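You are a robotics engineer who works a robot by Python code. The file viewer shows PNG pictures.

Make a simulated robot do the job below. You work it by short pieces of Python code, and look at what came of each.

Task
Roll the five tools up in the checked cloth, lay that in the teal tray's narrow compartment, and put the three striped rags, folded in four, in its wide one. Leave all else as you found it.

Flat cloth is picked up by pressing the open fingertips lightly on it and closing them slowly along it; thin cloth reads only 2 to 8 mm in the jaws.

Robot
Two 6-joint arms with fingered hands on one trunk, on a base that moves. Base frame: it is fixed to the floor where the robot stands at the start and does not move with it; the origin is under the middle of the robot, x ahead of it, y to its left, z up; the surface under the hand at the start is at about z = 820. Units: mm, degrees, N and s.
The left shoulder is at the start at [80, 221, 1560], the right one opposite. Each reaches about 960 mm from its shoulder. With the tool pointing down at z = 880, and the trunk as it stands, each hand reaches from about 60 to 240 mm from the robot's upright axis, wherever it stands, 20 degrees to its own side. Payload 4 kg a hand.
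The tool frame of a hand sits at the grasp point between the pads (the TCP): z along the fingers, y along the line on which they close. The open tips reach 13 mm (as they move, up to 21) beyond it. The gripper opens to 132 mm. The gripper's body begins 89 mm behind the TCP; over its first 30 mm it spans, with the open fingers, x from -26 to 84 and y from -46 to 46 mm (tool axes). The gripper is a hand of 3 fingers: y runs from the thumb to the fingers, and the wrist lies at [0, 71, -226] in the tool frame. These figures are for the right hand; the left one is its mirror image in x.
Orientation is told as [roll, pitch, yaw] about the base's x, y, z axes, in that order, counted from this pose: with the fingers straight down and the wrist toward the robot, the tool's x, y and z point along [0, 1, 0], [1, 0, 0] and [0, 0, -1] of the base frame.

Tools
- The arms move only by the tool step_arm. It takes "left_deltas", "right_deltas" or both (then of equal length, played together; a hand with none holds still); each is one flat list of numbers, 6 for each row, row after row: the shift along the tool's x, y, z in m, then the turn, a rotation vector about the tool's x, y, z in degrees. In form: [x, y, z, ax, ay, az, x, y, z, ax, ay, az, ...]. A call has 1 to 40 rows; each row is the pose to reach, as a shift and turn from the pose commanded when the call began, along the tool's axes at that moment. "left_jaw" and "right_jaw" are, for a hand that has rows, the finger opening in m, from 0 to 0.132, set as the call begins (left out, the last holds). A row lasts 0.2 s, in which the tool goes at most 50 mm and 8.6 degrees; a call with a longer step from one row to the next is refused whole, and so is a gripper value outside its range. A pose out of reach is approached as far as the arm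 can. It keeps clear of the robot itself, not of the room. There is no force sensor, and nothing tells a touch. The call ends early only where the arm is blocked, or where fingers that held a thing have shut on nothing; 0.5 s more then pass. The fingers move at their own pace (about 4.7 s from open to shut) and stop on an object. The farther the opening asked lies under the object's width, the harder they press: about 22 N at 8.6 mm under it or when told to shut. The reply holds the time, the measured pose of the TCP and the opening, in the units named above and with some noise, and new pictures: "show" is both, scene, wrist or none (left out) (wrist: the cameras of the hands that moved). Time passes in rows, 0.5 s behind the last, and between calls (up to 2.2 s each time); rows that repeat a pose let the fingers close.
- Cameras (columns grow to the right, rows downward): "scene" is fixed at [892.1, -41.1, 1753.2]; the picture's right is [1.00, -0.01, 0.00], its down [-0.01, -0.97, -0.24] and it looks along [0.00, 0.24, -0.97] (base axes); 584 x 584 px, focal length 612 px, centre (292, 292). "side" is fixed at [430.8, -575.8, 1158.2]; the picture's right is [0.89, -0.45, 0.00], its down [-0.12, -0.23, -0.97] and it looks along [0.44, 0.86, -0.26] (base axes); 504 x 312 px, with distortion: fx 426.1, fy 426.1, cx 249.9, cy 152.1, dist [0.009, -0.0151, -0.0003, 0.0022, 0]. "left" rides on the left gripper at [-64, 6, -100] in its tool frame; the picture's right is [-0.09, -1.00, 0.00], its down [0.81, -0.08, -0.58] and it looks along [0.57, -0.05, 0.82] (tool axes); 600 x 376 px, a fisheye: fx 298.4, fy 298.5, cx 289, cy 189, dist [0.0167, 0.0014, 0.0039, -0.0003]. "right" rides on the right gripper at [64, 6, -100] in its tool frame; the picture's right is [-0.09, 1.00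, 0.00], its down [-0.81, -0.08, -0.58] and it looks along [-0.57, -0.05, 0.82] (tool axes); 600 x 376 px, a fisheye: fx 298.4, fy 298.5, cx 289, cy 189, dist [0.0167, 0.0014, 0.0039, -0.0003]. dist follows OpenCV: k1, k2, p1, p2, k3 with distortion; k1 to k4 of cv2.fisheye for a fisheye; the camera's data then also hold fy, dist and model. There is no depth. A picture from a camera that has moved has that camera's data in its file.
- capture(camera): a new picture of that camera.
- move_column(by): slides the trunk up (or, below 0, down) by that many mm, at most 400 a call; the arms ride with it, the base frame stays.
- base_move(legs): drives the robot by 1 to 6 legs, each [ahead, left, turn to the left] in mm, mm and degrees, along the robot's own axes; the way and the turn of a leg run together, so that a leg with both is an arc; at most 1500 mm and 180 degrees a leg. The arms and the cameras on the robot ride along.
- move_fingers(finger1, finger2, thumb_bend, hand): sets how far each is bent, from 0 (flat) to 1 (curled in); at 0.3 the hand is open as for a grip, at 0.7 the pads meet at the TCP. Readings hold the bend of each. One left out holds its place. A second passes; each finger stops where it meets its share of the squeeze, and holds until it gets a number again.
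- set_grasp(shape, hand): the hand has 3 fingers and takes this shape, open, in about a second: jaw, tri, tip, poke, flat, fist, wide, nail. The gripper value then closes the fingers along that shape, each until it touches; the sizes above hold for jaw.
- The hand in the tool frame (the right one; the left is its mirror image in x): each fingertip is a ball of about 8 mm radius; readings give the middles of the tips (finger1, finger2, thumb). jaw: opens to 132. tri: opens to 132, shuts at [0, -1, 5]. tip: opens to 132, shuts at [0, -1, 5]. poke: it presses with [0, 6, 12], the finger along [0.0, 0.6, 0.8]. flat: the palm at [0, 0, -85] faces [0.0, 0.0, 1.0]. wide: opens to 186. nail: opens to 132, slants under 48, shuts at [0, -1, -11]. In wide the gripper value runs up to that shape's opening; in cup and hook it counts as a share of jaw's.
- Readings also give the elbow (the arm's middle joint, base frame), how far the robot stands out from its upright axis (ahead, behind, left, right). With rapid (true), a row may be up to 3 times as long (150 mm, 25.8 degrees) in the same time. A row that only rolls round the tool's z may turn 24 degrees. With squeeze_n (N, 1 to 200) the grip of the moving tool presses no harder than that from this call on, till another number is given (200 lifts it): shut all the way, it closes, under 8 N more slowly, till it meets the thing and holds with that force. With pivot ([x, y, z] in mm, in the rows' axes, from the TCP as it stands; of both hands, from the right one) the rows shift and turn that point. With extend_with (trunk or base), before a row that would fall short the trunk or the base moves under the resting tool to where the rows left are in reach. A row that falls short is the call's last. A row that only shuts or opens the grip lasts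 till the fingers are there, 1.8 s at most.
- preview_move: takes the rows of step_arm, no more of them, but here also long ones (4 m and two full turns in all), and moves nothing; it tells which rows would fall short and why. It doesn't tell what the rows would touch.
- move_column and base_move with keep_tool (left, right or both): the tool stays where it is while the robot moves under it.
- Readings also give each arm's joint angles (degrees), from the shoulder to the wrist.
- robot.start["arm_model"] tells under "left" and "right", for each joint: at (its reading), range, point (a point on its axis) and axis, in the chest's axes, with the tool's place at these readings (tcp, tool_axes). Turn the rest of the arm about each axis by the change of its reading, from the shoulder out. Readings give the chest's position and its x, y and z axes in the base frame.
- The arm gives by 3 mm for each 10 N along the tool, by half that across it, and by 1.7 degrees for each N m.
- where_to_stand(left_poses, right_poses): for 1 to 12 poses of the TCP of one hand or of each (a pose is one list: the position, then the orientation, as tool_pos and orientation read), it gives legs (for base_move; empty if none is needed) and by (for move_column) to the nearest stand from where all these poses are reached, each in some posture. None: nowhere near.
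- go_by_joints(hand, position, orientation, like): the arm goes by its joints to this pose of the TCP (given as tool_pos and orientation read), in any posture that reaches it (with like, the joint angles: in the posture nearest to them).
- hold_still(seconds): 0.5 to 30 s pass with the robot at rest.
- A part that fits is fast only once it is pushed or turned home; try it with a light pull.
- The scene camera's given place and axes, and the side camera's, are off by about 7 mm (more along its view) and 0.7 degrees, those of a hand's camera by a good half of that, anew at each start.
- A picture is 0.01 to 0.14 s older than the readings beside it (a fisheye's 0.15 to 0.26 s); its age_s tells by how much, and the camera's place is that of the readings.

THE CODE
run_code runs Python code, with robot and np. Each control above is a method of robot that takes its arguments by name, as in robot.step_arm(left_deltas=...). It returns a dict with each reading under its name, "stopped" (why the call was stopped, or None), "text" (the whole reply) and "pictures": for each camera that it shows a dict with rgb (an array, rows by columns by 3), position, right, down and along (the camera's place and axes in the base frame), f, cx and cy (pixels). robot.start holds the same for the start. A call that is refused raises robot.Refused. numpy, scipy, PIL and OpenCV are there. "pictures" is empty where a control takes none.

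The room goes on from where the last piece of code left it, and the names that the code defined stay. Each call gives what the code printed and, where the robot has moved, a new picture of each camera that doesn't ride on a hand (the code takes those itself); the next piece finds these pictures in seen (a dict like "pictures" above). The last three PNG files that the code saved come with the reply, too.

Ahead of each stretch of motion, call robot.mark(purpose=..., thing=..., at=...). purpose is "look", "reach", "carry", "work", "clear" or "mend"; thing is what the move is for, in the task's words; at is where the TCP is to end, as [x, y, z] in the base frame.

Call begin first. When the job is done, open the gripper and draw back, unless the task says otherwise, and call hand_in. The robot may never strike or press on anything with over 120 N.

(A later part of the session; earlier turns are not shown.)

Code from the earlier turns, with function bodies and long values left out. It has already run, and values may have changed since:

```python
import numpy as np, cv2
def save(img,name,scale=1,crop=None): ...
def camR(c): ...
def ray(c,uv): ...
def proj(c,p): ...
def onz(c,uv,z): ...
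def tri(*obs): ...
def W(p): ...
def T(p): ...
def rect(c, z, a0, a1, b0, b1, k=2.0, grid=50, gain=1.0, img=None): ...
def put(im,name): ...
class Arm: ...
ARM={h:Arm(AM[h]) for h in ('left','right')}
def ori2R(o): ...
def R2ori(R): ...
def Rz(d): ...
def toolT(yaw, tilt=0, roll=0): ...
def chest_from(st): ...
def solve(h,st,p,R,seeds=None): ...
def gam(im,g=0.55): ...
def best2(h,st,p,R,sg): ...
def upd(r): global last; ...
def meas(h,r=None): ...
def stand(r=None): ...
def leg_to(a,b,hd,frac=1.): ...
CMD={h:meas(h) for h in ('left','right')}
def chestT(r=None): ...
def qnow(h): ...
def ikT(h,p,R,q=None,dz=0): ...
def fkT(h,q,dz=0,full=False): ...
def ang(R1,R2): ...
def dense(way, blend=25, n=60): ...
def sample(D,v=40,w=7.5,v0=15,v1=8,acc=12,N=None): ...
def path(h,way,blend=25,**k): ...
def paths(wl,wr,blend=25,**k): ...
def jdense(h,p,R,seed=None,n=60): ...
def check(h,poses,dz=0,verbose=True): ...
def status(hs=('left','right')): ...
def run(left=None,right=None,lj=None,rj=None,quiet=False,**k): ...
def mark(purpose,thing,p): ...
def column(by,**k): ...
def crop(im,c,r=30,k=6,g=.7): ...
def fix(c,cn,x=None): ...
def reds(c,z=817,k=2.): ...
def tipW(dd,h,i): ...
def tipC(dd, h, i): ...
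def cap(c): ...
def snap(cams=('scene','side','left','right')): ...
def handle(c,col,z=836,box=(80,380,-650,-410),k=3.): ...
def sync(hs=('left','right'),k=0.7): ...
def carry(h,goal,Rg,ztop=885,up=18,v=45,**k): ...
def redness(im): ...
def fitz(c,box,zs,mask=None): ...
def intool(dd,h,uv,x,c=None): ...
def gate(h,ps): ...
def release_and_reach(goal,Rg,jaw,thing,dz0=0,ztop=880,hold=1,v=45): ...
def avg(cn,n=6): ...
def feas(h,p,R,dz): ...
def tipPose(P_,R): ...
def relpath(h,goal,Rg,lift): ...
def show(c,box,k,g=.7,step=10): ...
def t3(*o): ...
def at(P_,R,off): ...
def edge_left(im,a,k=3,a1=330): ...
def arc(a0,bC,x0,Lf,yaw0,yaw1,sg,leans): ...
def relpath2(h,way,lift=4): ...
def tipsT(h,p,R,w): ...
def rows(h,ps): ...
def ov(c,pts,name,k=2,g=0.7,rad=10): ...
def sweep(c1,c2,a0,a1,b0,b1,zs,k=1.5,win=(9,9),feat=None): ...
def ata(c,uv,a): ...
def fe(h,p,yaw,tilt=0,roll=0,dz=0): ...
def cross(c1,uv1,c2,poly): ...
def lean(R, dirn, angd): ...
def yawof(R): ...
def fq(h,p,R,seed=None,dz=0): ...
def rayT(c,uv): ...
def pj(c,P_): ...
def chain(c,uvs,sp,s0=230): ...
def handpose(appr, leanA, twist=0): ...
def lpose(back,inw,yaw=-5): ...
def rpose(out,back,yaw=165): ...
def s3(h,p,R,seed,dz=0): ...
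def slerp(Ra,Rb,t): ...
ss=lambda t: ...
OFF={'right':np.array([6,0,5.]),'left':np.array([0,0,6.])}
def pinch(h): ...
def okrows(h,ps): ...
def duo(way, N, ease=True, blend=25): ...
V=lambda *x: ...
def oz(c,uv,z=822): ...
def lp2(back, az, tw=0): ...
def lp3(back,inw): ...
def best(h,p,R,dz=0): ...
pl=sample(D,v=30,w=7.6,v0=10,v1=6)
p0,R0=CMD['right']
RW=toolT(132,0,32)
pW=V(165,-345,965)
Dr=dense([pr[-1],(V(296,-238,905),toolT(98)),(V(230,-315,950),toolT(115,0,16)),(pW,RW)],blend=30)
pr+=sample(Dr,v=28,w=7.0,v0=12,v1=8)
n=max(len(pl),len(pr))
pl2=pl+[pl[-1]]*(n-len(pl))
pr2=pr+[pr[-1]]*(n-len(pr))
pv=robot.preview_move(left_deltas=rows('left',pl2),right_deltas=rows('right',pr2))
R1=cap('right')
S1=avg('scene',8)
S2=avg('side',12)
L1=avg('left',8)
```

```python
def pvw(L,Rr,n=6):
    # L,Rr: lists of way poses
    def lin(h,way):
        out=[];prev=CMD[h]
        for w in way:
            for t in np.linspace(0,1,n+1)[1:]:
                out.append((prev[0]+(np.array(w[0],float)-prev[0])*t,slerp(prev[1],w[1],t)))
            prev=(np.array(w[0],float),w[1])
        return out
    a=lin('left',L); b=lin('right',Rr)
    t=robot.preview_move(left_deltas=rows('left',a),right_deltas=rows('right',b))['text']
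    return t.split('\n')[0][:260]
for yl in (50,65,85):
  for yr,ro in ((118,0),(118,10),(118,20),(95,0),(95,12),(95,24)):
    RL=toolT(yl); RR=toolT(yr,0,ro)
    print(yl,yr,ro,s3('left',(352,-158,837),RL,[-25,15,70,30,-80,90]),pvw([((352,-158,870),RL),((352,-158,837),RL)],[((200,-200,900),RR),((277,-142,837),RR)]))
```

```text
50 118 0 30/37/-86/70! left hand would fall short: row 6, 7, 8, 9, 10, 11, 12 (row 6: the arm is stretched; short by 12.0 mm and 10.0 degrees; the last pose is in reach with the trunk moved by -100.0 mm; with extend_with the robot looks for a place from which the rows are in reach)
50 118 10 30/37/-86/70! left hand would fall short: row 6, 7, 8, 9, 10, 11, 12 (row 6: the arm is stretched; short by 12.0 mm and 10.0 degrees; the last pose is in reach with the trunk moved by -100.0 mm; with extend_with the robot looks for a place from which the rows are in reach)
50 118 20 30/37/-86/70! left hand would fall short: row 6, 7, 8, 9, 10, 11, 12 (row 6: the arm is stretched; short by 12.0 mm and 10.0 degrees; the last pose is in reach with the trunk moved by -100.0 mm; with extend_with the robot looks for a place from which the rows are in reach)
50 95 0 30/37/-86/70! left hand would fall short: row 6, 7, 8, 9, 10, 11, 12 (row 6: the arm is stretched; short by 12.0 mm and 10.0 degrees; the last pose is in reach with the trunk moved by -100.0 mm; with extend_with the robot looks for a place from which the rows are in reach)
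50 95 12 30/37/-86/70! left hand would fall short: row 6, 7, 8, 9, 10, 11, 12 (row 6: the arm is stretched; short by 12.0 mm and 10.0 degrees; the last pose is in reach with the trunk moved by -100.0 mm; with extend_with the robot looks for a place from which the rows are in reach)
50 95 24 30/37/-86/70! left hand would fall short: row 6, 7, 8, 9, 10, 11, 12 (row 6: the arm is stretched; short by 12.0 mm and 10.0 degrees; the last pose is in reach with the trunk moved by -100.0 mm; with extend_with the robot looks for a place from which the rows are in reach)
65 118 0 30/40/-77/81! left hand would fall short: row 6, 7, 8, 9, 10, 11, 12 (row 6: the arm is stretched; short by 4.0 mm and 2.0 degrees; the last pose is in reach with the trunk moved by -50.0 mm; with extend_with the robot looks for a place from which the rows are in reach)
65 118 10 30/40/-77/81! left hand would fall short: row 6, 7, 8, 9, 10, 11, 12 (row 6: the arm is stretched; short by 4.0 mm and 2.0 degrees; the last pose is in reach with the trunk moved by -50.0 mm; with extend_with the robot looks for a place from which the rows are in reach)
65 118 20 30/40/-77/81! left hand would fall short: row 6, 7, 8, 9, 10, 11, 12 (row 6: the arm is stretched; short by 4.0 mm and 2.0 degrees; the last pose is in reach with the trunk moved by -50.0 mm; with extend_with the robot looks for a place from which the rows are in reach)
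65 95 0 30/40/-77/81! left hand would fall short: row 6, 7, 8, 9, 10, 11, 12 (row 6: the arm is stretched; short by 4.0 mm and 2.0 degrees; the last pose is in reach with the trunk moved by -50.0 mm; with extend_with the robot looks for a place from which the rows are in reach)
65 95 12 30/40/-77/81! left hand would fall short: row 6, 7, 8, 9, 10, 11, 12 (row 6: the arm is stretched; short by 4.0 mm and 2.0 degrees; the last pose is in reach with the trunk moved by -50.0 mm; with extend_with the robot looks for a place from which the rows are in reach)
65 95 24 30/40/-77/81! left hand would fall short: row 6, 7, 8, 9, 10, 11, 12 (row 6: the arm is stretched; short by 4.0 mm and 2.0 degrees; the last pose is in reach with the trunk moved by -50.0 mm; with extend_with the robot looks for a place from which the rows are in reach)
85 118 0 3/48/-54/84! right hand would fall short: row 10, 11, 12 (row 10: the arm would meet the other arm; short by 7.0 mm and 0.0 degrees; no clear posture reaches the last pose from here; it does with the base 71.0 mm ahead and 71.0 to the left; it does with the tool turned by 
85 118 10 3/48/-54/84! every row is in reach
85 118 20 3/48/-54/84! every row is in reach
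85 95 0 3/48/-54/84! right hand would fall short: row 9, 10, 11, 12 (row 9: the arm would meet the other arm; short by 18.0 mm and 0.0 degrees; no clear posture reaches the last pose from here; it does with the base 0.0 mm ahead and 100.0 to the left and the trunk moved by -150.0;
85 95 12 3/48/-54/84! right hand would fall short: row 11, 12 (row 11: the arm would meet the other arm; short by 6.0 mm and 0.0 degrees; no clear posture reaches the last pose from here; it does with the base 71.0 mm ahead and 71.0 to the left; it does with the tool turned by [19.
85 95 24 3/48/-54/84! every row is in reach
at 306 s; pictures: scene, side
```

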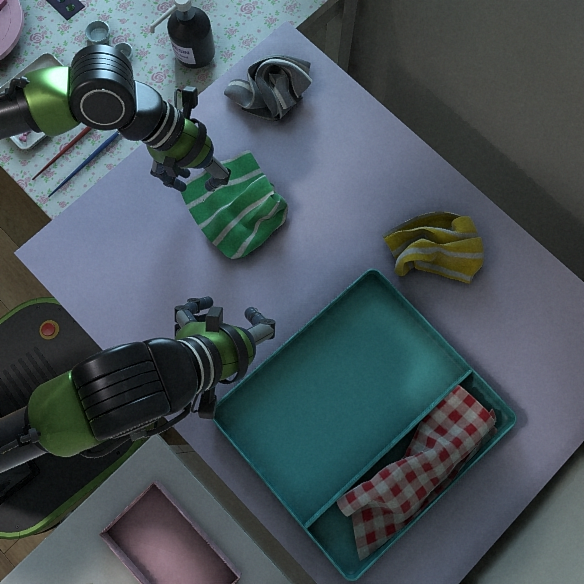

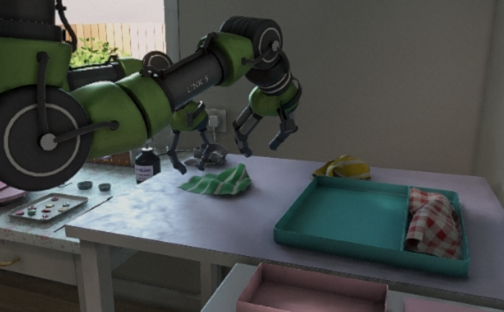

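```python
print(ARM['right'].lo if hasattr(ARM['right'],'lo') else dir(ARM['right']))
print(ARM['right'].hi if hasattr(ARM['right'],'hi') else '')
for dz in (-60,-30,0,60):
    print('dz',dz)
    for nm,pl_,pr_ in (('pinch',(352,-158,837),(277,-142,837)),('hang',(330,-120,1075),(250,-120,1075)),('edge',(340,15,1020),(260,15,1020)),('edge2',(380,15,1020),(300,15,1020)),('mid',(300,-220,950),(220,-220,950)),('end',(300,-110,842),(220,-110,842))):
        print('  ',nm,best('left',pl_,toolT(82),dz),best('right',pr_,toolT(115,0,12),dz))
```

```text
['R0', '__class__', '__delattr__', '__dict__', '__dir__', '__doc__', '__eq__', '__firstlineno__', '__format__', '__ge__', '__getattribute__', '__getstate__', '__gt__', '__hash__', '__init__', '__init_subclass__', '__le__', '__lt__', '__module__', '__ne__', '__new__', '__reduce__', '__reduce_ex__', '__repr__', '__setattr__', '__sizeof__', '__static_attributes__', '__str__', '__subclasshook__', '__weakref__', 'ax', 'fk', 'ik', 'margin', 'pt', 'q0', 'rng', 'tcp']

dz -60
   pinch (39, [-21, 43, 41, 40, -74, 100]) (29, [-25, 14, 87, -39, -86, -93])
   hang (7, [-18, 43, 82, 41, -108, 124]) None
   edge (2, [-5, 35, 87, 44, -113, 113]) (1, [-42, 31, 93, -46, -114, -97])
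   edge2 (5, [-4, 41, 76, 43, -110, 109]) (5, [-40, 35, 85, -45, -110, -96])
   mid (28, [-28, 39, 67, 36, -87, 119]) (16, [-17, 7, 116, -37, -99, -112])
   end (30, [-19, 28, 68, 39, -85, 106]) (22, [-32, 8, 96, -40, -93, -90])
dz -30
   pinch (27, [-21, 46, 29, 42, -68, 94]) (32, [-25, 14, 83, -39, -83, -90])
   hang (10, [-18, 41, 81, 40, -105, 122]) (1, [-29, 23, 111, -44, -114, -113])
   edge (5, [-5, 33, 85, 43, -110, 110]) (4, [-42, 29, 91, -45, -111, -94])
   edge2 (8, [-4, 39, 74, 42, -107, 106]) (8, [-40, 34, 83, -44, -107, -93])
   mid (31, [-28, 38, 63, 36, -84, 117]) (20, [-17, 5, 113, -37, -95, -109])
   end (34, [-19, 28, 62, 39, -81, 102]) (26, [-32, 7, 92, -40, -89, -87])
dz 0
   pinch None (36, [-25, 14, 77, -40, -79, -87])
   hang (13, [-18, 39, 79, 39, -102, 119]) (4, [-29, 20, 110, -43, -111, -109])
   edge (8, [-5, 31, 82, 42, -107, 107]) (7, [-42, 27, 88, -44, -108, -90])
   edge2 (11, [-4, 38, 71, 41, -104, 103]) (11, [-40, 32, 80, -43, -104, -90])
   mid (35, [-28, 38, 59, 36, -80, 114]) (24, [-17, 4, 109, -36, -91, -106])
   end (39, [-19, 29, 56, 40, -76, 99]) (30, [-32, 7, 87, -41, -85, -83])
dz 60
   pinch None (45, [-25, 16, 64, -42, -70, -79])
   hang (19, [-18, 36, 74, 39, -96, 114]) (11, [-29, 16, 105, -41, -104, -103])
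   edge (15, [-5, 29, 76, 41, -100, 101]) (14, [-42, 25, 82, -42, -101, -84])
   edge2 (18, [-4, 36, 64, 40, -97, 97]) (18, [-40, 30, 73, -42, -97, -84])
   mid (44, [-28, 39, 47, 38, -71, 107]) (32, [-17, 2, 101, -37, -83, -100])
   end (35, [-19, 34, 37, 43, -66, 89]) (38, [-32, 9, 75, -42, -77, -76])
at 306 s; pictures: none, as the robot has not moved
```

```python
hemL=[(217,110),(235,92),(250,77),(270,62),(285,52),(300,42),(320,29),(340,14),(360,0)]
s1L=[(257,160),(275,146),(298,130),(323,115),(345,104),(365,92),(385,75),(400,62),(420,50),(455,30)]
s2L=[(301,201),(325,186),(370,165),(400,143),(420,128),(450,100),(490,78)]
def prof(polyL,ptsS):
    for uv in ptsS:
        print(uv,cross(S2,uv,L1,polyL))
print('hem'); prof(hemL,[(178,187.3),(181,186),(184,184),(188,182.5),(190,180),(192.5,177.5)])
print('s1'); prof(s1L,[(187.5,191),(191,189),(194.5,187.3),(197,184.5),(200,181),(203,178.3),(206,175)])
print('s2'); prof(s2L,[(201,193.5),(204,191.5),(206.5,188.5),(208.5,185),(210.5,180.5)])
def uvS(a,b): return tuple(pj(S1,V(a,b,826)))
print(t3((L1,(299,136)),(S1,uvS(269.5,-151.5))),t3((L1,(323.5,106)),(S1,uvS(292,-151))))
```

```text
hem
(178, 187.3) (array([ 260.4, -108.8,  822.8]), 0.0)
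(181, 186) (array([ 271.3, -110.9,  822.8]), 0.0)
(184, 184) (array([ 283.3, -112.8,  824.3]), 0.0)
(188, 182.5) (array([ 296.5, -116.9,  824.4]), 0.0)
(190, 180) (array([ 303.9, -118.8,  828.8]), 0.0)
(192.5, 177.5) (array([ 313. , -121.2,  832.8]), 0.0)
s1
(187.5, 191) (array([ 245.2, -142.5,  822.6]), 0.5)
(191, 189) (array([ 256.7, -145.2,  824. ]), 0.1)
(194.5, 187.3) (array([ 268.9, -148.4,  824.6]), 0.0)
(197, 184.5) (array([ 279.3, -150. ,  828.5]), 0.0)
(200, 181) (array([ 291.7, -152.2,  833.7]), 0.0)
(203, 178.3) (array([ 302.3, -155.2,  837.6]), 0.1)
(206, 175) (array([ 315.5, -157.2,  842.4]), 0.0)
s2
(201, 193.5) (array([ 237. , -181.1,  823.9]), 0.3)
(204, 191.5) (array([ 247.6, -183.3,  825.3]), 0.1)
(206.5, 188.5) (array([ 258.9, -184.3,  829. ]), 0.2)
(208.5, 185) (array([ 269.2, -184.8,  834.3]), 0.2)
(210.5, 180.5) (array([ 281.8, -184.7,  841.6]), 0.1)
(array([ 270.9, -151.8,  824.7]), [1.4, 1.4]) (array([ 292.8, -151.4,  826. ]), [0.9, 0.9])
at 306 s; pictures: none, as the robot has not moved
```

```python
import linecache
ks=[k for k in linecache.cache if k.startswith('code')]
ks.sort(key=lambda s:int(s[4:]))
print(len(ks))
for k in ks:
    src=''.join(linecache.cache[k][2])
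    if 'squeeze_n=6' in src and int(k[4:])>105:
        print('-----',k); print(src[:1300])
```

```text
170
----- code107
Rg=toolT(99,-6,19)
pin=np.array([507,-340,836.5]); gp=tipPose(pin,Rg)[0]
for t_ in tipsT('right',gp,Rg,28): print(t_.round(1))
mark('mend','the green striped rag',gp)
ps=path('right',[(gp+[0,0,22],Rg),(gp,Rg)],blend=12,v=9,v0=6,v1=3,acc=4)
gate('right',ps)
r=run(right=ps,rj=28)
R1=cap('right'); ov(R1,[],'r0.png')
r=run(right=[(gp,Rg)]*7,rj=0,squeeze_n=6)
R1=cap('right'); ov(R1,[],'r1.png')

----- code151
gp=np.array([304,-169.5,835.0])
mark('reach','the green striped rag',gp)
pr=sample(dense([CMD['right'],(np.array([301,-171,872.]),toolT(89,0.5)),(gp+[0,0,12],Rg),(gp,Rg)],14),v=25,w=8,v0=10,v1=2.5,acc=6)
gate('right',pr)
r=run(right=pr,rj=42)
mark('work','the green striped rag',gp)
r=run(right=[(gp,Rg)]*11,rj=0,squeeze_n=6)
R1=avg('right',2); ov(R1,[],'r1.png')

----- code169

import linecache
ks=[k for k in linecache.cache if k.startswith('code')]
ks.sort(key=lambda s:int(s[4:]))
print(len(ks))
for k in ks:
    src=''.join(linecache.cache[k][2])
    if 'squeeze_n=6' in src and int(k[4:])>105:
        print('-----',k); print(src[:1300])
at 306 s; pictures: none, as the robot has not moved
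```

```python
RgR=toolT(103,2); gR=V(290,-149,835.0)
RLw=toolT(86,2); pLw=V(372,-70,925)
print(pvw([(pLw,RLw),(pLw-V(0,0,42),RLw)],[(gR+V(-20,-40,80),RgR),(gR,RgR)]))
pl=path('left',[(V(310,-105,915),toolT(108,2)),(pLw,RLw)],blend=25,v=22,w=6,v0=10,v1=6)
pr=path('right',[(V(235,-250,945),toolT(115,1,14)),(gR+V(0,0,66),RgR)],blend=40,v=26,w=6,v0=6,v1=6,acc=6)
print(len(pl),len(pr),okrows('left',pl),okrows('right',pr)); gate('left',pl); gate('right',pr)
n=max(len(pl),len(pr)); pl2=pl+[pl[-1]]*(n-len(pl)); pr2=pr+[pr[-1]]*(n-len(pr))
t=robot.preview_move(left_deltas=rows('left',pl2),right_deltas=rows('right',pr2))['text'].split('\n')[0]; print(t)
if t.startswith('every'):
    mark('reach','green striped rag',gR)
    r=run(left=pl,right=pr,lj=28,rj=29)
    column(-42); status(); 
    for h in ('left','right'): CMD[h]=(CMD[h][0]-V(0,0,42),CMD[h][1])
    status()
    R1=cap('right'); ov(R1,tipsT('right',gR,RgR,28),'a.png')
```

```text
every row is in reach
8 13 (np.float64(20.9), np.float64(5.7)) (np.float64(25.1), np.float64(5.2))
left rows 8 min margin 28 err 0.0 q end [-12.  37.  56.  41. -84. 101.] elbow min 56 j6 -84..-61
right rows 13 min margin 15 err 0.0 q end [ -25.   26.   71.  -42. -100.  -89.] elbow min 71 j6 -100..-62
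every row is in reach
left pos [372.1 -69.2 925.5] err [0.1 0.8 0.5] ang err 0.4 w 26.4 tips [[-12.1, 21.8, 5.3], [11.8, 21.4, 5.6], [-0.2, -22.9, 3.7]] q [-12.  36.  58.  41. -85. 102.]
right pos [ 289.6 -148.9  901.4] err [-0.4  0.1  0.4] ang err 0.2 w 29.0 tips [[12.0, 21.9, 5.3], [-12.2, 22.2, 4.9], [-0.3, -23.5, 4.3]] q [ -25.   25.   73.  -42. -100.  -90.]
t 309.7 stopped None chest z 1443.7
wall 3
left pos [371.7 -69.8 883.9] err [ -0.3   0.2 -41.1] ang err 0.4 w 26.4 tips [[-12.1, 21.8, 5.3], [11.8, 21.4, 5.6], [-0.2, -22.9, 3.7]] q [-12.  36.  58.  41. -85. 102.]
right pos [ 289.3 -148.9  859.7] err [ -0.7   0.1 -41.3] ang err 0.2 w 29.0 tips [[12.0, 21.9, 5.3], [-12.2, 22.2, 4.9], [-0.3, -23.5, 4.3]] q [ -25.   25.   72.  -42. -100.  -90.]
t 311.0 stopped None chest z 1403.6
left pos [371.7 -69.8 883.9] err [-0.3  0.2  0.9] ang err 0.4 w 26.4 tips [[-12.1, 21.8, 5.3], [11.8, 21.4, 5.6], [-0.2, -22.9, 3.7]] q [-12.  36.  58.  41. -85. 102.]
right pos [ 289.3 -148.9  859.7] err [-0.7  0.1  0.7] ang err 0.2 w 29.0 tips [[12.0, 21.9, 5.3], [-12.2, 22.2, 4.9], [-0.3, -23.5, 4.3]] q [ -25.   25.   72.  -42. -100.  -90.]
t 311.0 stopped None chest z 1403.6
at 311 s; pictures: scene, side, a.png
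```

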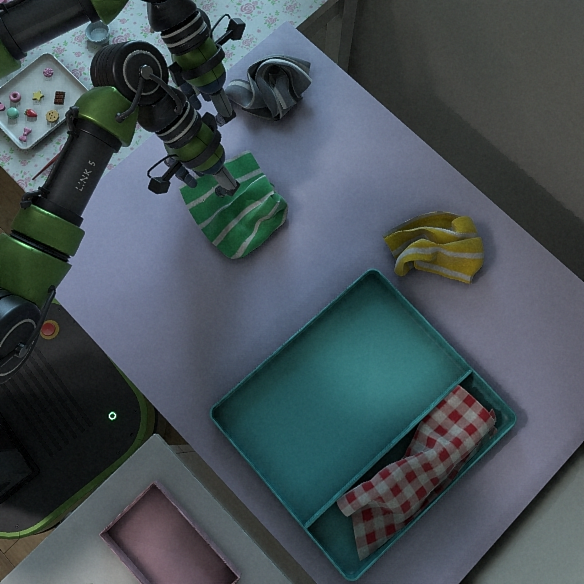

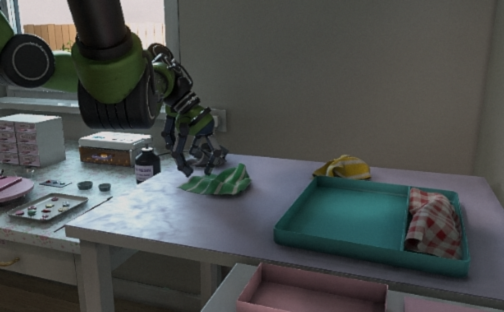

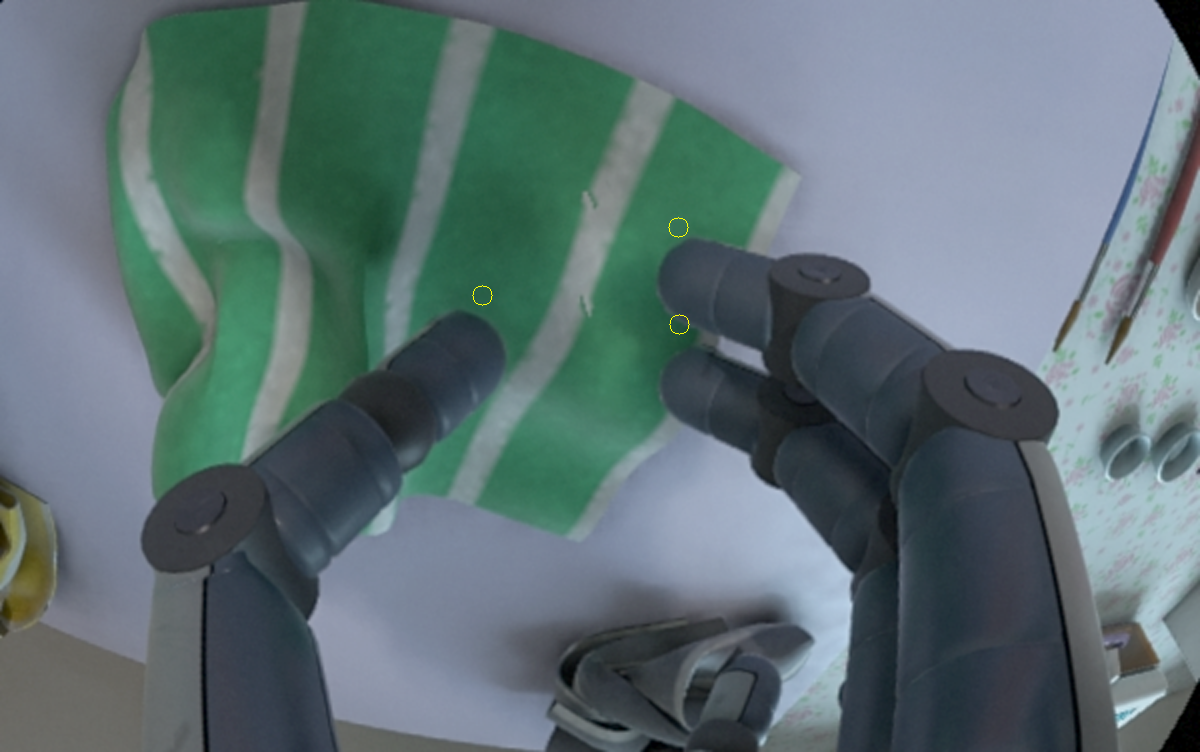

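```python
def flatpinch(h,gp,Rg,shift=7,n=7,sq=6,jaw=None):
    ps=path(h,[(gp+V(0,0,10),Rg),(gp,Rg)],blend=6,v=12,w=5,v0=8,v1=2.5,acc=5); gate(h,ps)
    run(**{h:ps},quiet=True,**({('lj' if h=='left' else 'rj'):jaw} if jaw else {}))
    d=Rg[:,1].copy(); d[2]=0; d/=np.linalg.norm(d)
    ps=[(gp+d*shift*(i+1)/n,Rg) for i in range(n)]
    return run(**{h:ps,('lj' if h=='left' else 'rj'):0},squeeze_n=sq)
r=flatpinch('right',V(290,-149,834.6),RgR)
R1=avg('right',2); L1=avg('left',2); S2=avg('side',4)
ov(R1,[],'a.png'); ov(L1,[],'b.png'); put(show(S2,(165,150,258,202),12,0.6,5),'c.png')
```

```text
right rows 4 min margin 16 err 0.0 q end [-25.  26.  67. -42. -97. -86.] elbow min 67 j6 -99..-97
right pos [ 289.  -141.4  837.5] err [0.6 0.8 2.9] ang err 0.0 w 0.0 tips [[11.5, 3.2, 5.8], [-11.9, 5.3, 6.0], [-0.9, -9.3, 4.5]] q [-26.  25.  68. -42. -98. -86.]
t 314.3 stopped None chest z 1403.6
wall 7
at 315 s; pictures: scene, side, a.png, b.png, c.png
```

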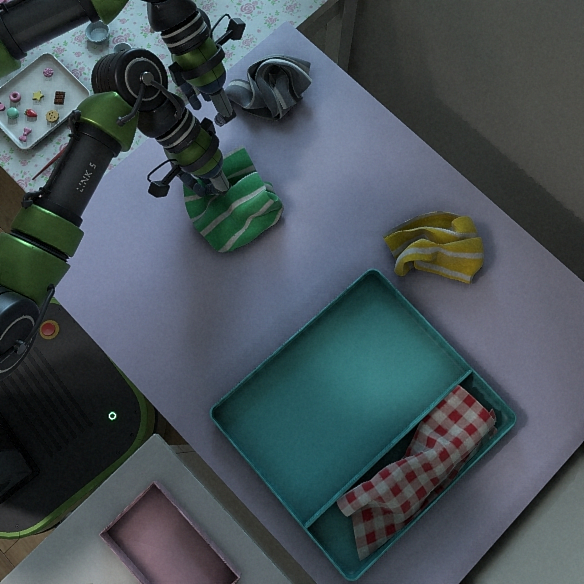

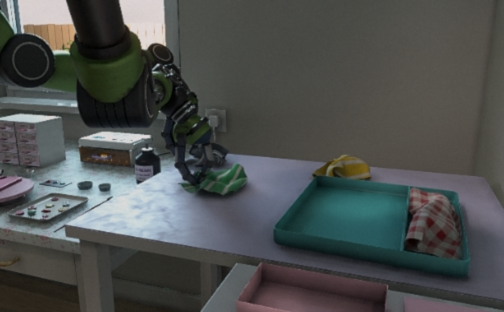

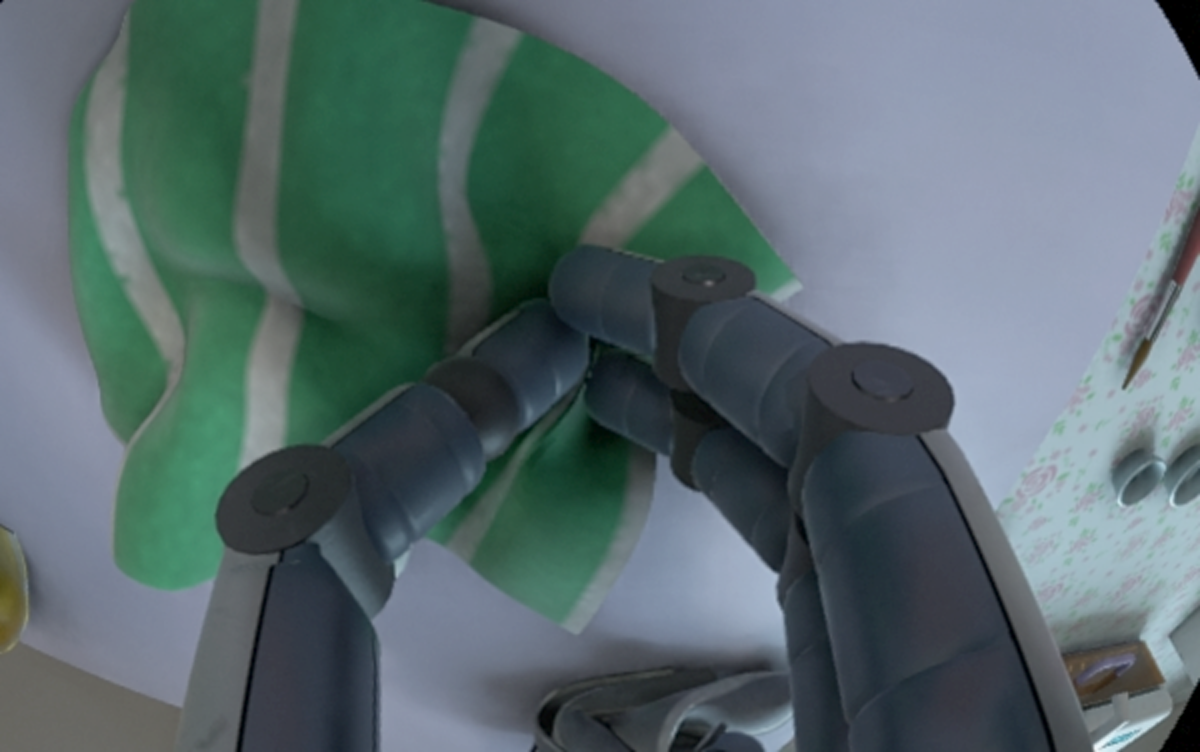

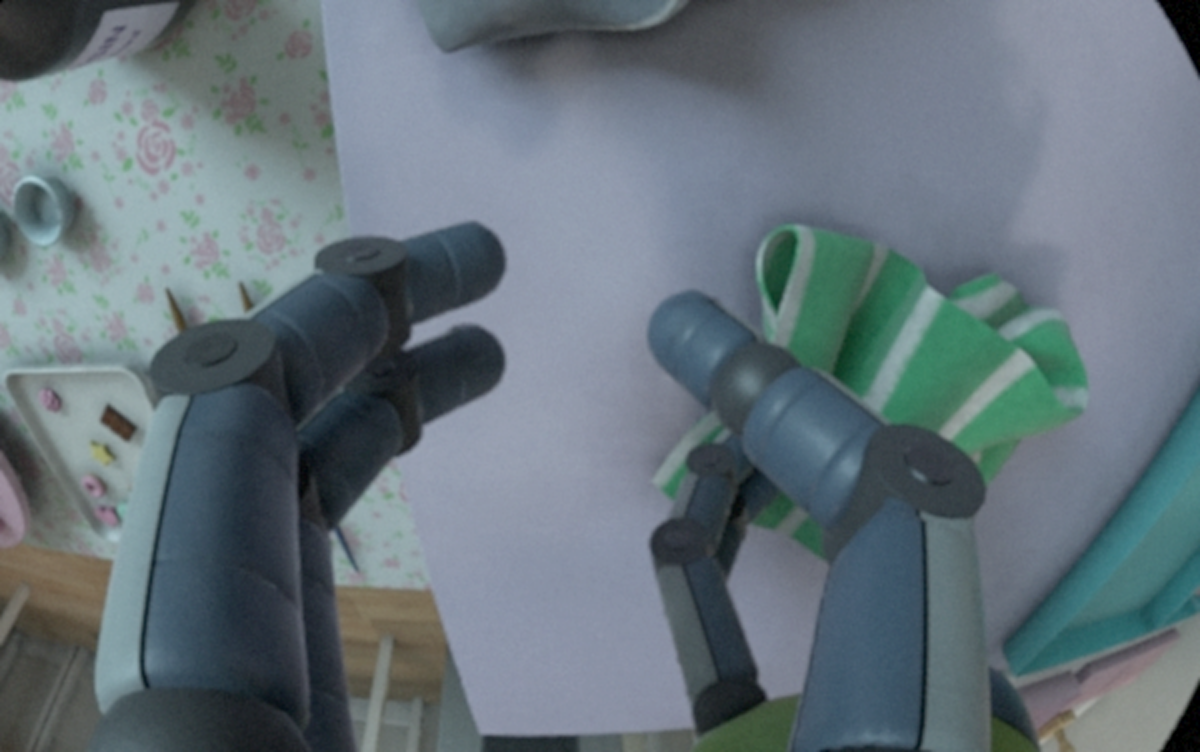

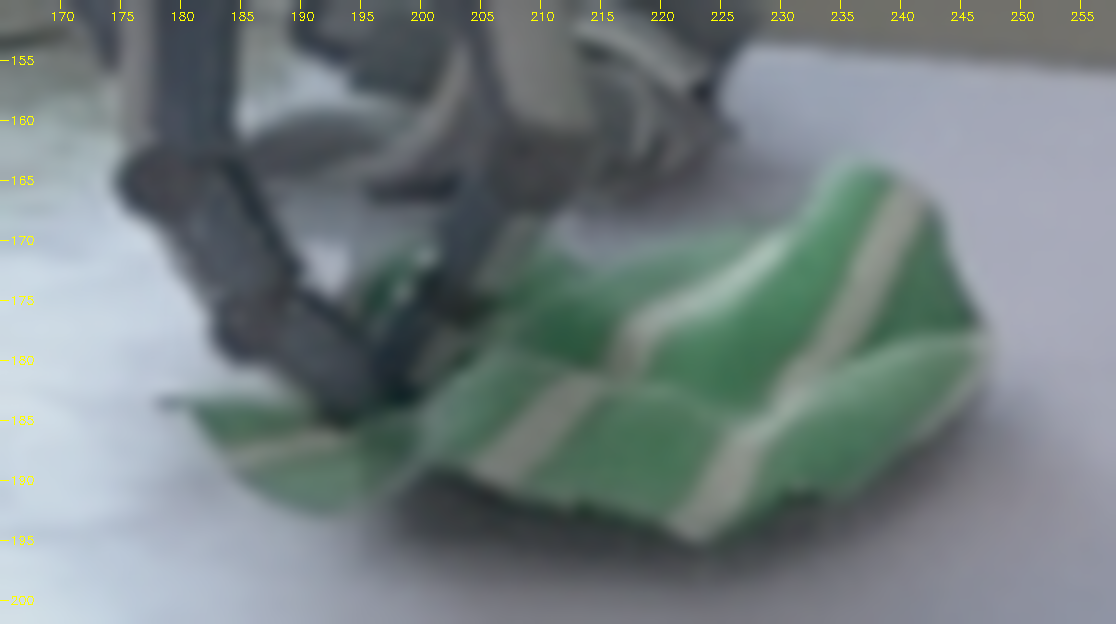

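```python
S1=avg('scene',6); L1=avg('left',6); R1=avg('right',4)
put(show(L1,(340,90,560,290),5,0.8,10),'a.png')
put(show(S1,(180,135,300,265),8,0.8,10),'b.png')
put(show(R1,(190,170,360,330),6,0.8,10),'c.png')
```

```text
at 315 s; pictures: a.png, b.png, c.png
```

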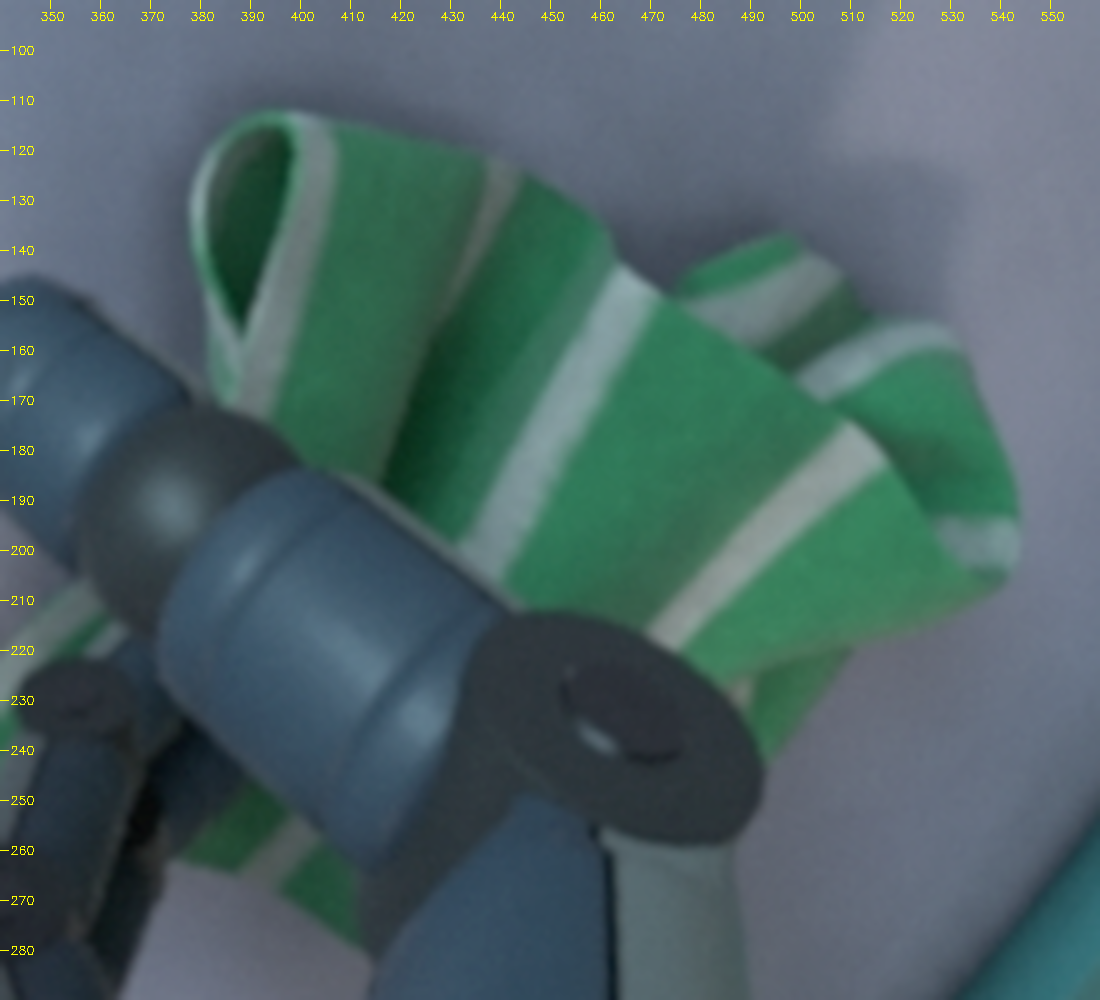

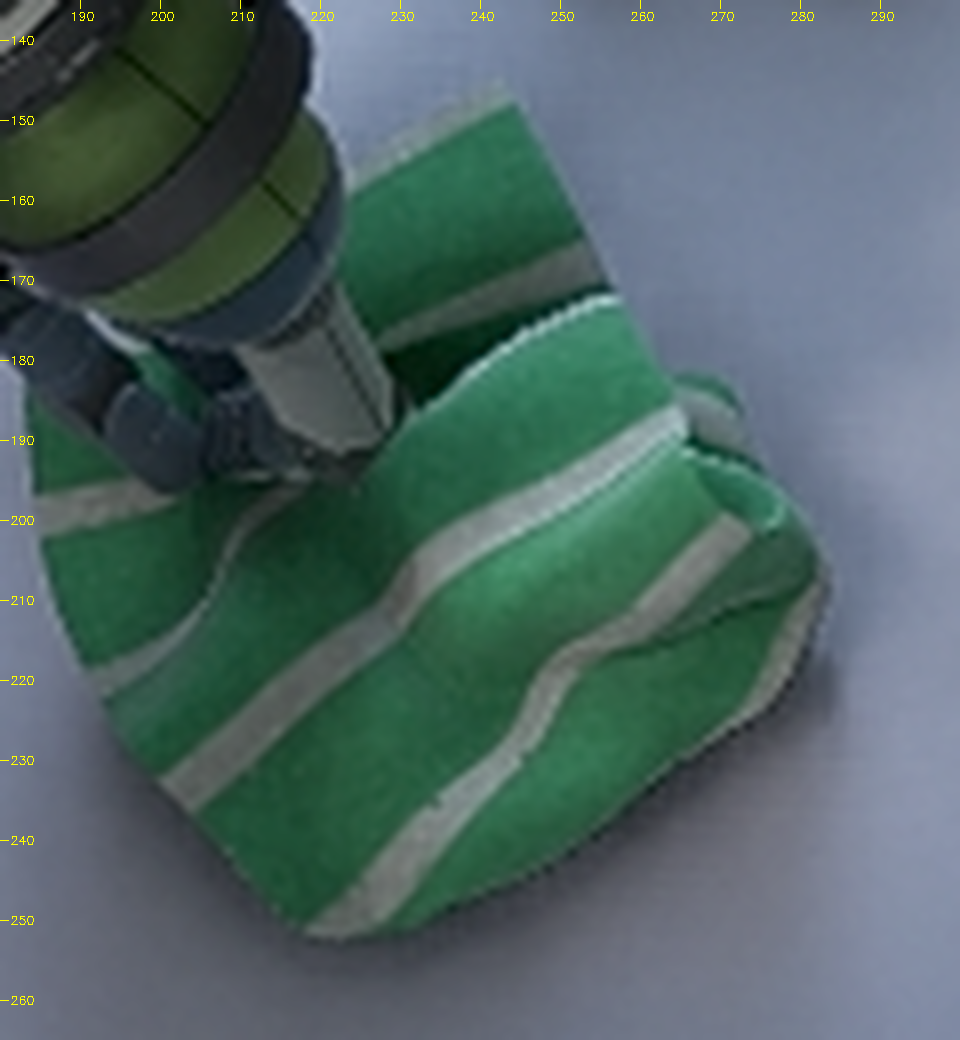

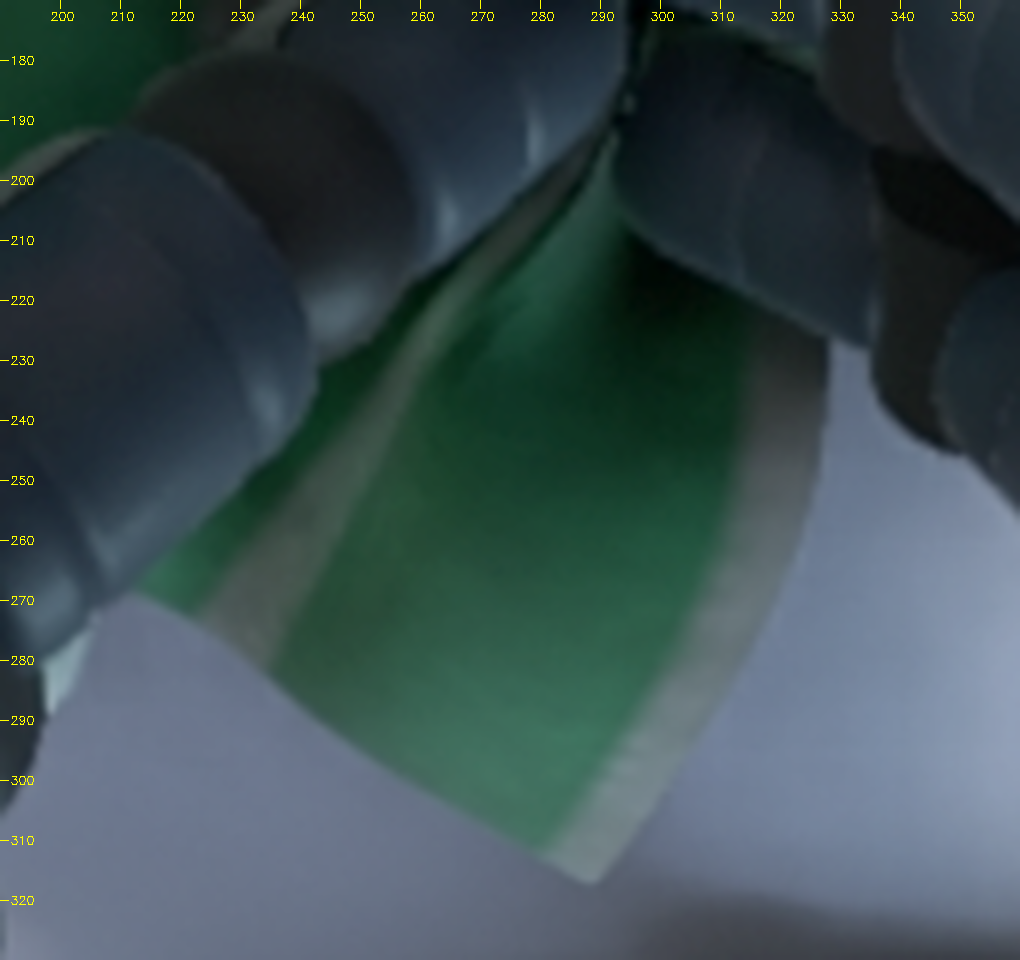

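```python
hemL=[(386,170),(389,157),(394,143),(398,128),(399,118),(395,112.5),(388,114),(381,122),(378,132),(380,143),(383,155)]
print('R corner',cross(R1,(289,317),L1,hemL))
print('S corner',cross(S1,(242.5,145.5),L1,hemL[:8]))
for uv in [(305,293),(318,270),(326,248)]: print(cross(R1,uv,L1,hemL[:6]))
s1L=[(410,190),(420,170),(430,148),(438,133),(442,123)]
print('s1',cross(S1,(254,167.5),L1,s1L),cross(R1,(229,278),L1,s1L))
print('s2',t3((S1,(256,172)),(L1,(466,146))))
for uv in [(378,132),(383,155)]: print(oz(L1,uv,822),oz(L1,uv,830))
```

```text
R corner (array([ 372.2, -130.1,  844. ]), 0.0)
S corner (array([ 374.7, -131.4,  840.4]), 0.0)
(array([ 345.8, -126.8,  845.8]), 0.5)
(array([ 339.7, -125.9,  838.1]), 4.9)
(array([ 333.8, -126.2,  830.7]), 8.1)
s1 (array([ 365.4, -167. ,  827.2]), 0.0) (array([ 362.7, -164.6,  829.9]), 0.0)
s2 (array([ 359.4, -180.4,  840.4]), [1.0, 1.0])
[ 358.3 -127.5  822. ] [ 362.  -124.5  830. ]
[ 342.2 -133.6  822. ] [ 346.7 -130.3  830. ]
at 315 s; pictures: none, as the robot has not moved
```

```python
OFF['right']=V(0,-2,5); OFF['left']=V(0,0,5)
PA=pinch('right'); print(PA)
for yl,rl in ((80,0),(80,-4),(70,0)):
  for yr,ro in ((103,20),(103,26),(110,16),(110,22),(118,12),(118,18)):
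    RL=toolT(yl,2,rl); RR=toolT(yr,2,ro); pR=at(PA+V(0,0,5),RR,OFF['right'])
    print(yl,rl,yr,ro,pvw([((360,-110,880),RL),((354,-158,860),RL),((354,-158,835),RL),((355,-148,835),RL)],[pR]*4,n=4)[:110])
```

```text
[ 288.9 -144.3  829.7]
80 0 103 20 every row is in reach
80 0 103 26 every row is in reach
80 0 110 16 every row is in reach
80 0 110 22 every row is in reach
80 0 118 12 every row is in reach
80 0 118 18 every row is in reach
80 -4 103 20 every row is in reach
80 -4 103 26 every row is in reach
80 -4 110 16 every row is in reach
80 -4 110 22 every row is in reach
80 -4 118 12 every row is in reach
80 -4 118 18 every row is in reach
70 0 103 20 every row is in reach
70 0 103 26 every row is in reach
70 0 110 16 every row is in reach
70 0 110 22 every row is in reach
70 0 118 12 every row is in reach
70 0 118 18 every row is in reach
at 315 s; pictures: scene, side
```

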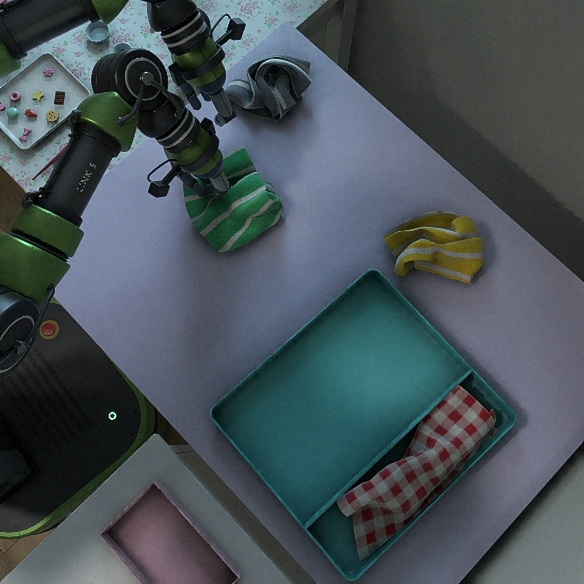

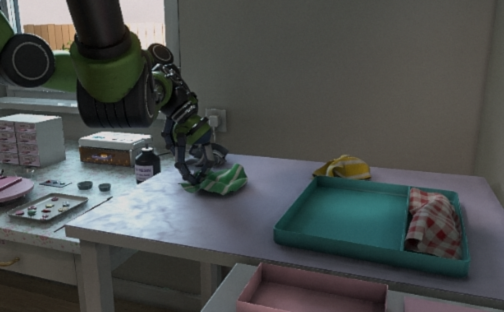

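```python
RR=toolT(107,2,16); pR=at(PA+V(0,0,7),RR,OFF['right'])
RL=toolT(76,2)
print(pvw([((360,-110,880),RL),((354,-158,860),RL),((354,-158,835),RL),((355,-148,835),RL)],[pR]*4,n=4)[:110])
p0,R0=CMD['right']
pr=[(p0+V(0,0,1.5),R0),(p0+V(0,0,3),R0)]
pr+=[at(PA+V(0,0,3+4*t),slerp(R0,RR,t),OFF['right']) for t in (0.2,0.45,0.7,0.9,1)]
pl=path('left',[(V(360,-120,884),toolT(80,2)),(V(354,-156,876),RL)],blend=15,v=16,w=4,v0=5,v1=5,acc=4)
n=max(len(pl),len(pr)); pl2=pl+[pl[-1]]*(n-len(pl)); pr2=pr+[pr[-1]]*(n-len(pr))
t=robot.preview_move(left_deltas=rows('left',pl2),right_deltas=rows('right',pr2))['text'].split('\n')[0]; print(n,t)
if t.startswith('every'):
    mark('reach','green striped rag',V(354,-158,835))
    r=run(left=pl,right=pr,rj=0,squeeze_n=14)
    L1=avg('left',3); R1=avg('right',2); S1=avg('scene',3)
    ov(L1,[p-V(0,0,5) for p in tipsT('left',V(354,-158,835),RL,28)],'a.png'); ov(R1,[],'b.png')
```

```text
every row is in reach
9 every row is in reach
left pos [ 354.3 -156.   876.2] err [0.3 0.  0.2] ang err 0.2 w 26.4 tips [[-12.1, 21.8, 5.3], [11.8, 21.4, 5.6], [-0.2, -22.9, 3.7]] q [-20.  43.  45.  42. -81.  96.]
right pos [ 286.7 -143.   841.6] err [-0.2 -0.4  0.2] ang err 0.4 w 0.0 tips [[11.9, 1.7, 3.6], [-12.2, 7.0, 6.8], [-0.9, -4.7, 3.7]] q [-27.  14.  84. -43. -87. -82.]
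t 316.9 stopped None chest z 1403.6
wall 11
at 317 s; pictures: scene, side, a.png, b.png
```

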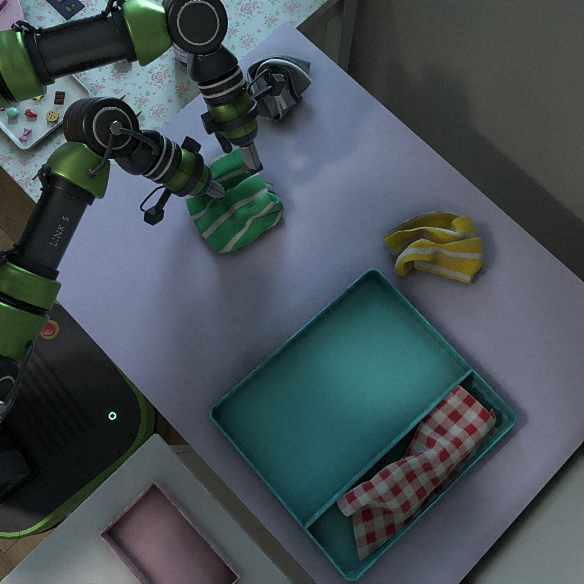

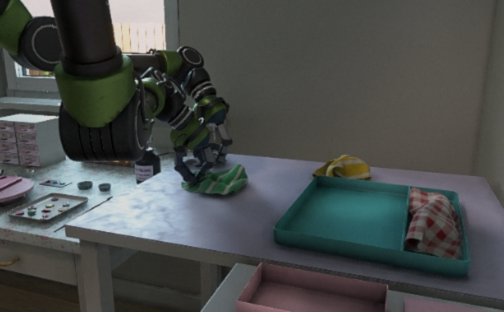

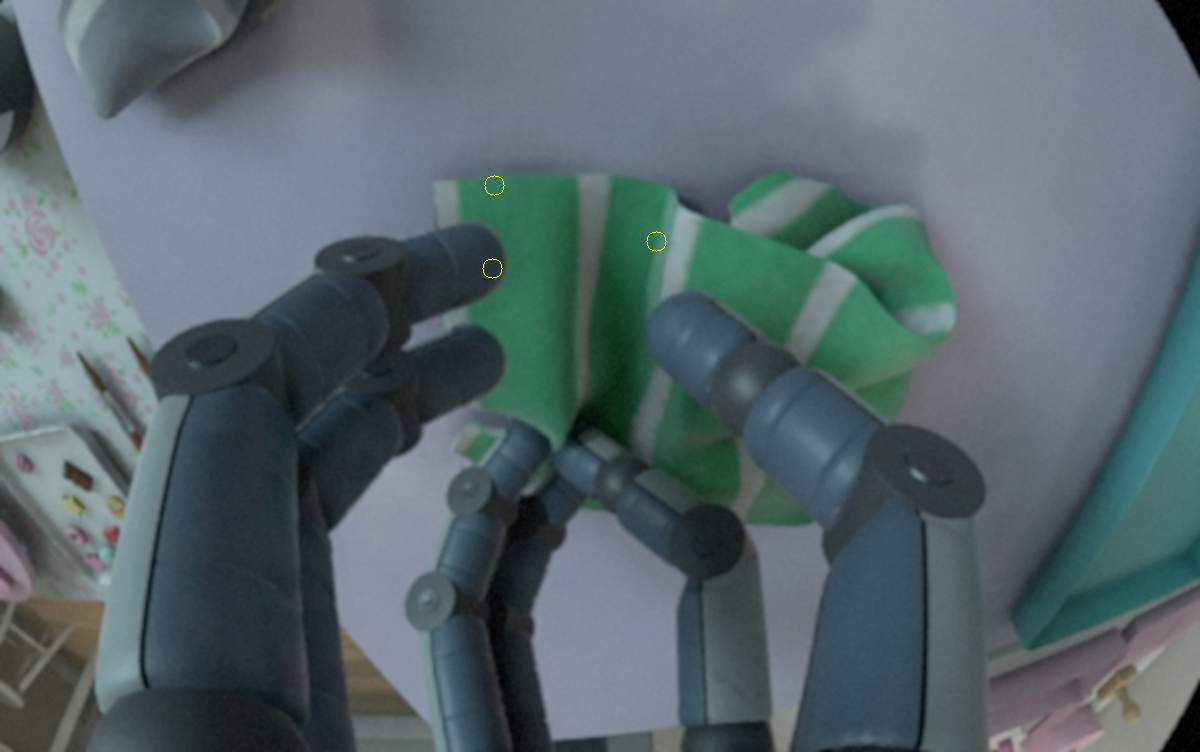

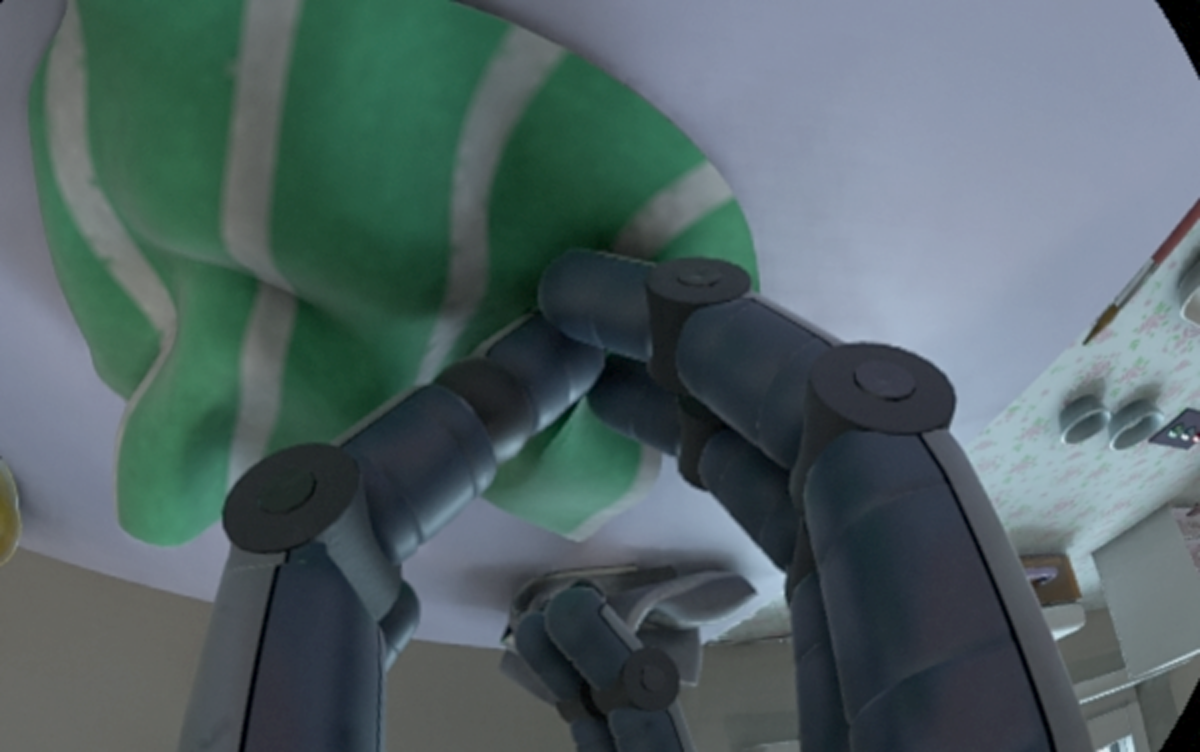

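```python
r=flatpinch('left',V(353,-155.5,834.8),RL,shift=7)
L1=avg('left',2); R1=avg('right',2); S2=avg('side',4)
ov(L1,[],'a.png'); ov(R1,[],'b.png')
```

```text
left rows 5 min margin 26 err 0.0 q end [-20.  48.  28.  44. -72.  88.] elbow min 28 j6 -79..-72
left pos [ 355.9 -148.9  837. ] err [ 1.2 -0.2  2.2] ang err 0.1 w 0.0 tips [[-11.5, 3.9, 6.4], [12.6, 4.6, 6.8], [0.8, -11.1, 4.7]] q [-19.  46.  33.  43. -74.  90.]
t 320.4 stopped None chest z 1403.6
wall 8
at 320 s; pictures: scene, side, a.png, b.png
```

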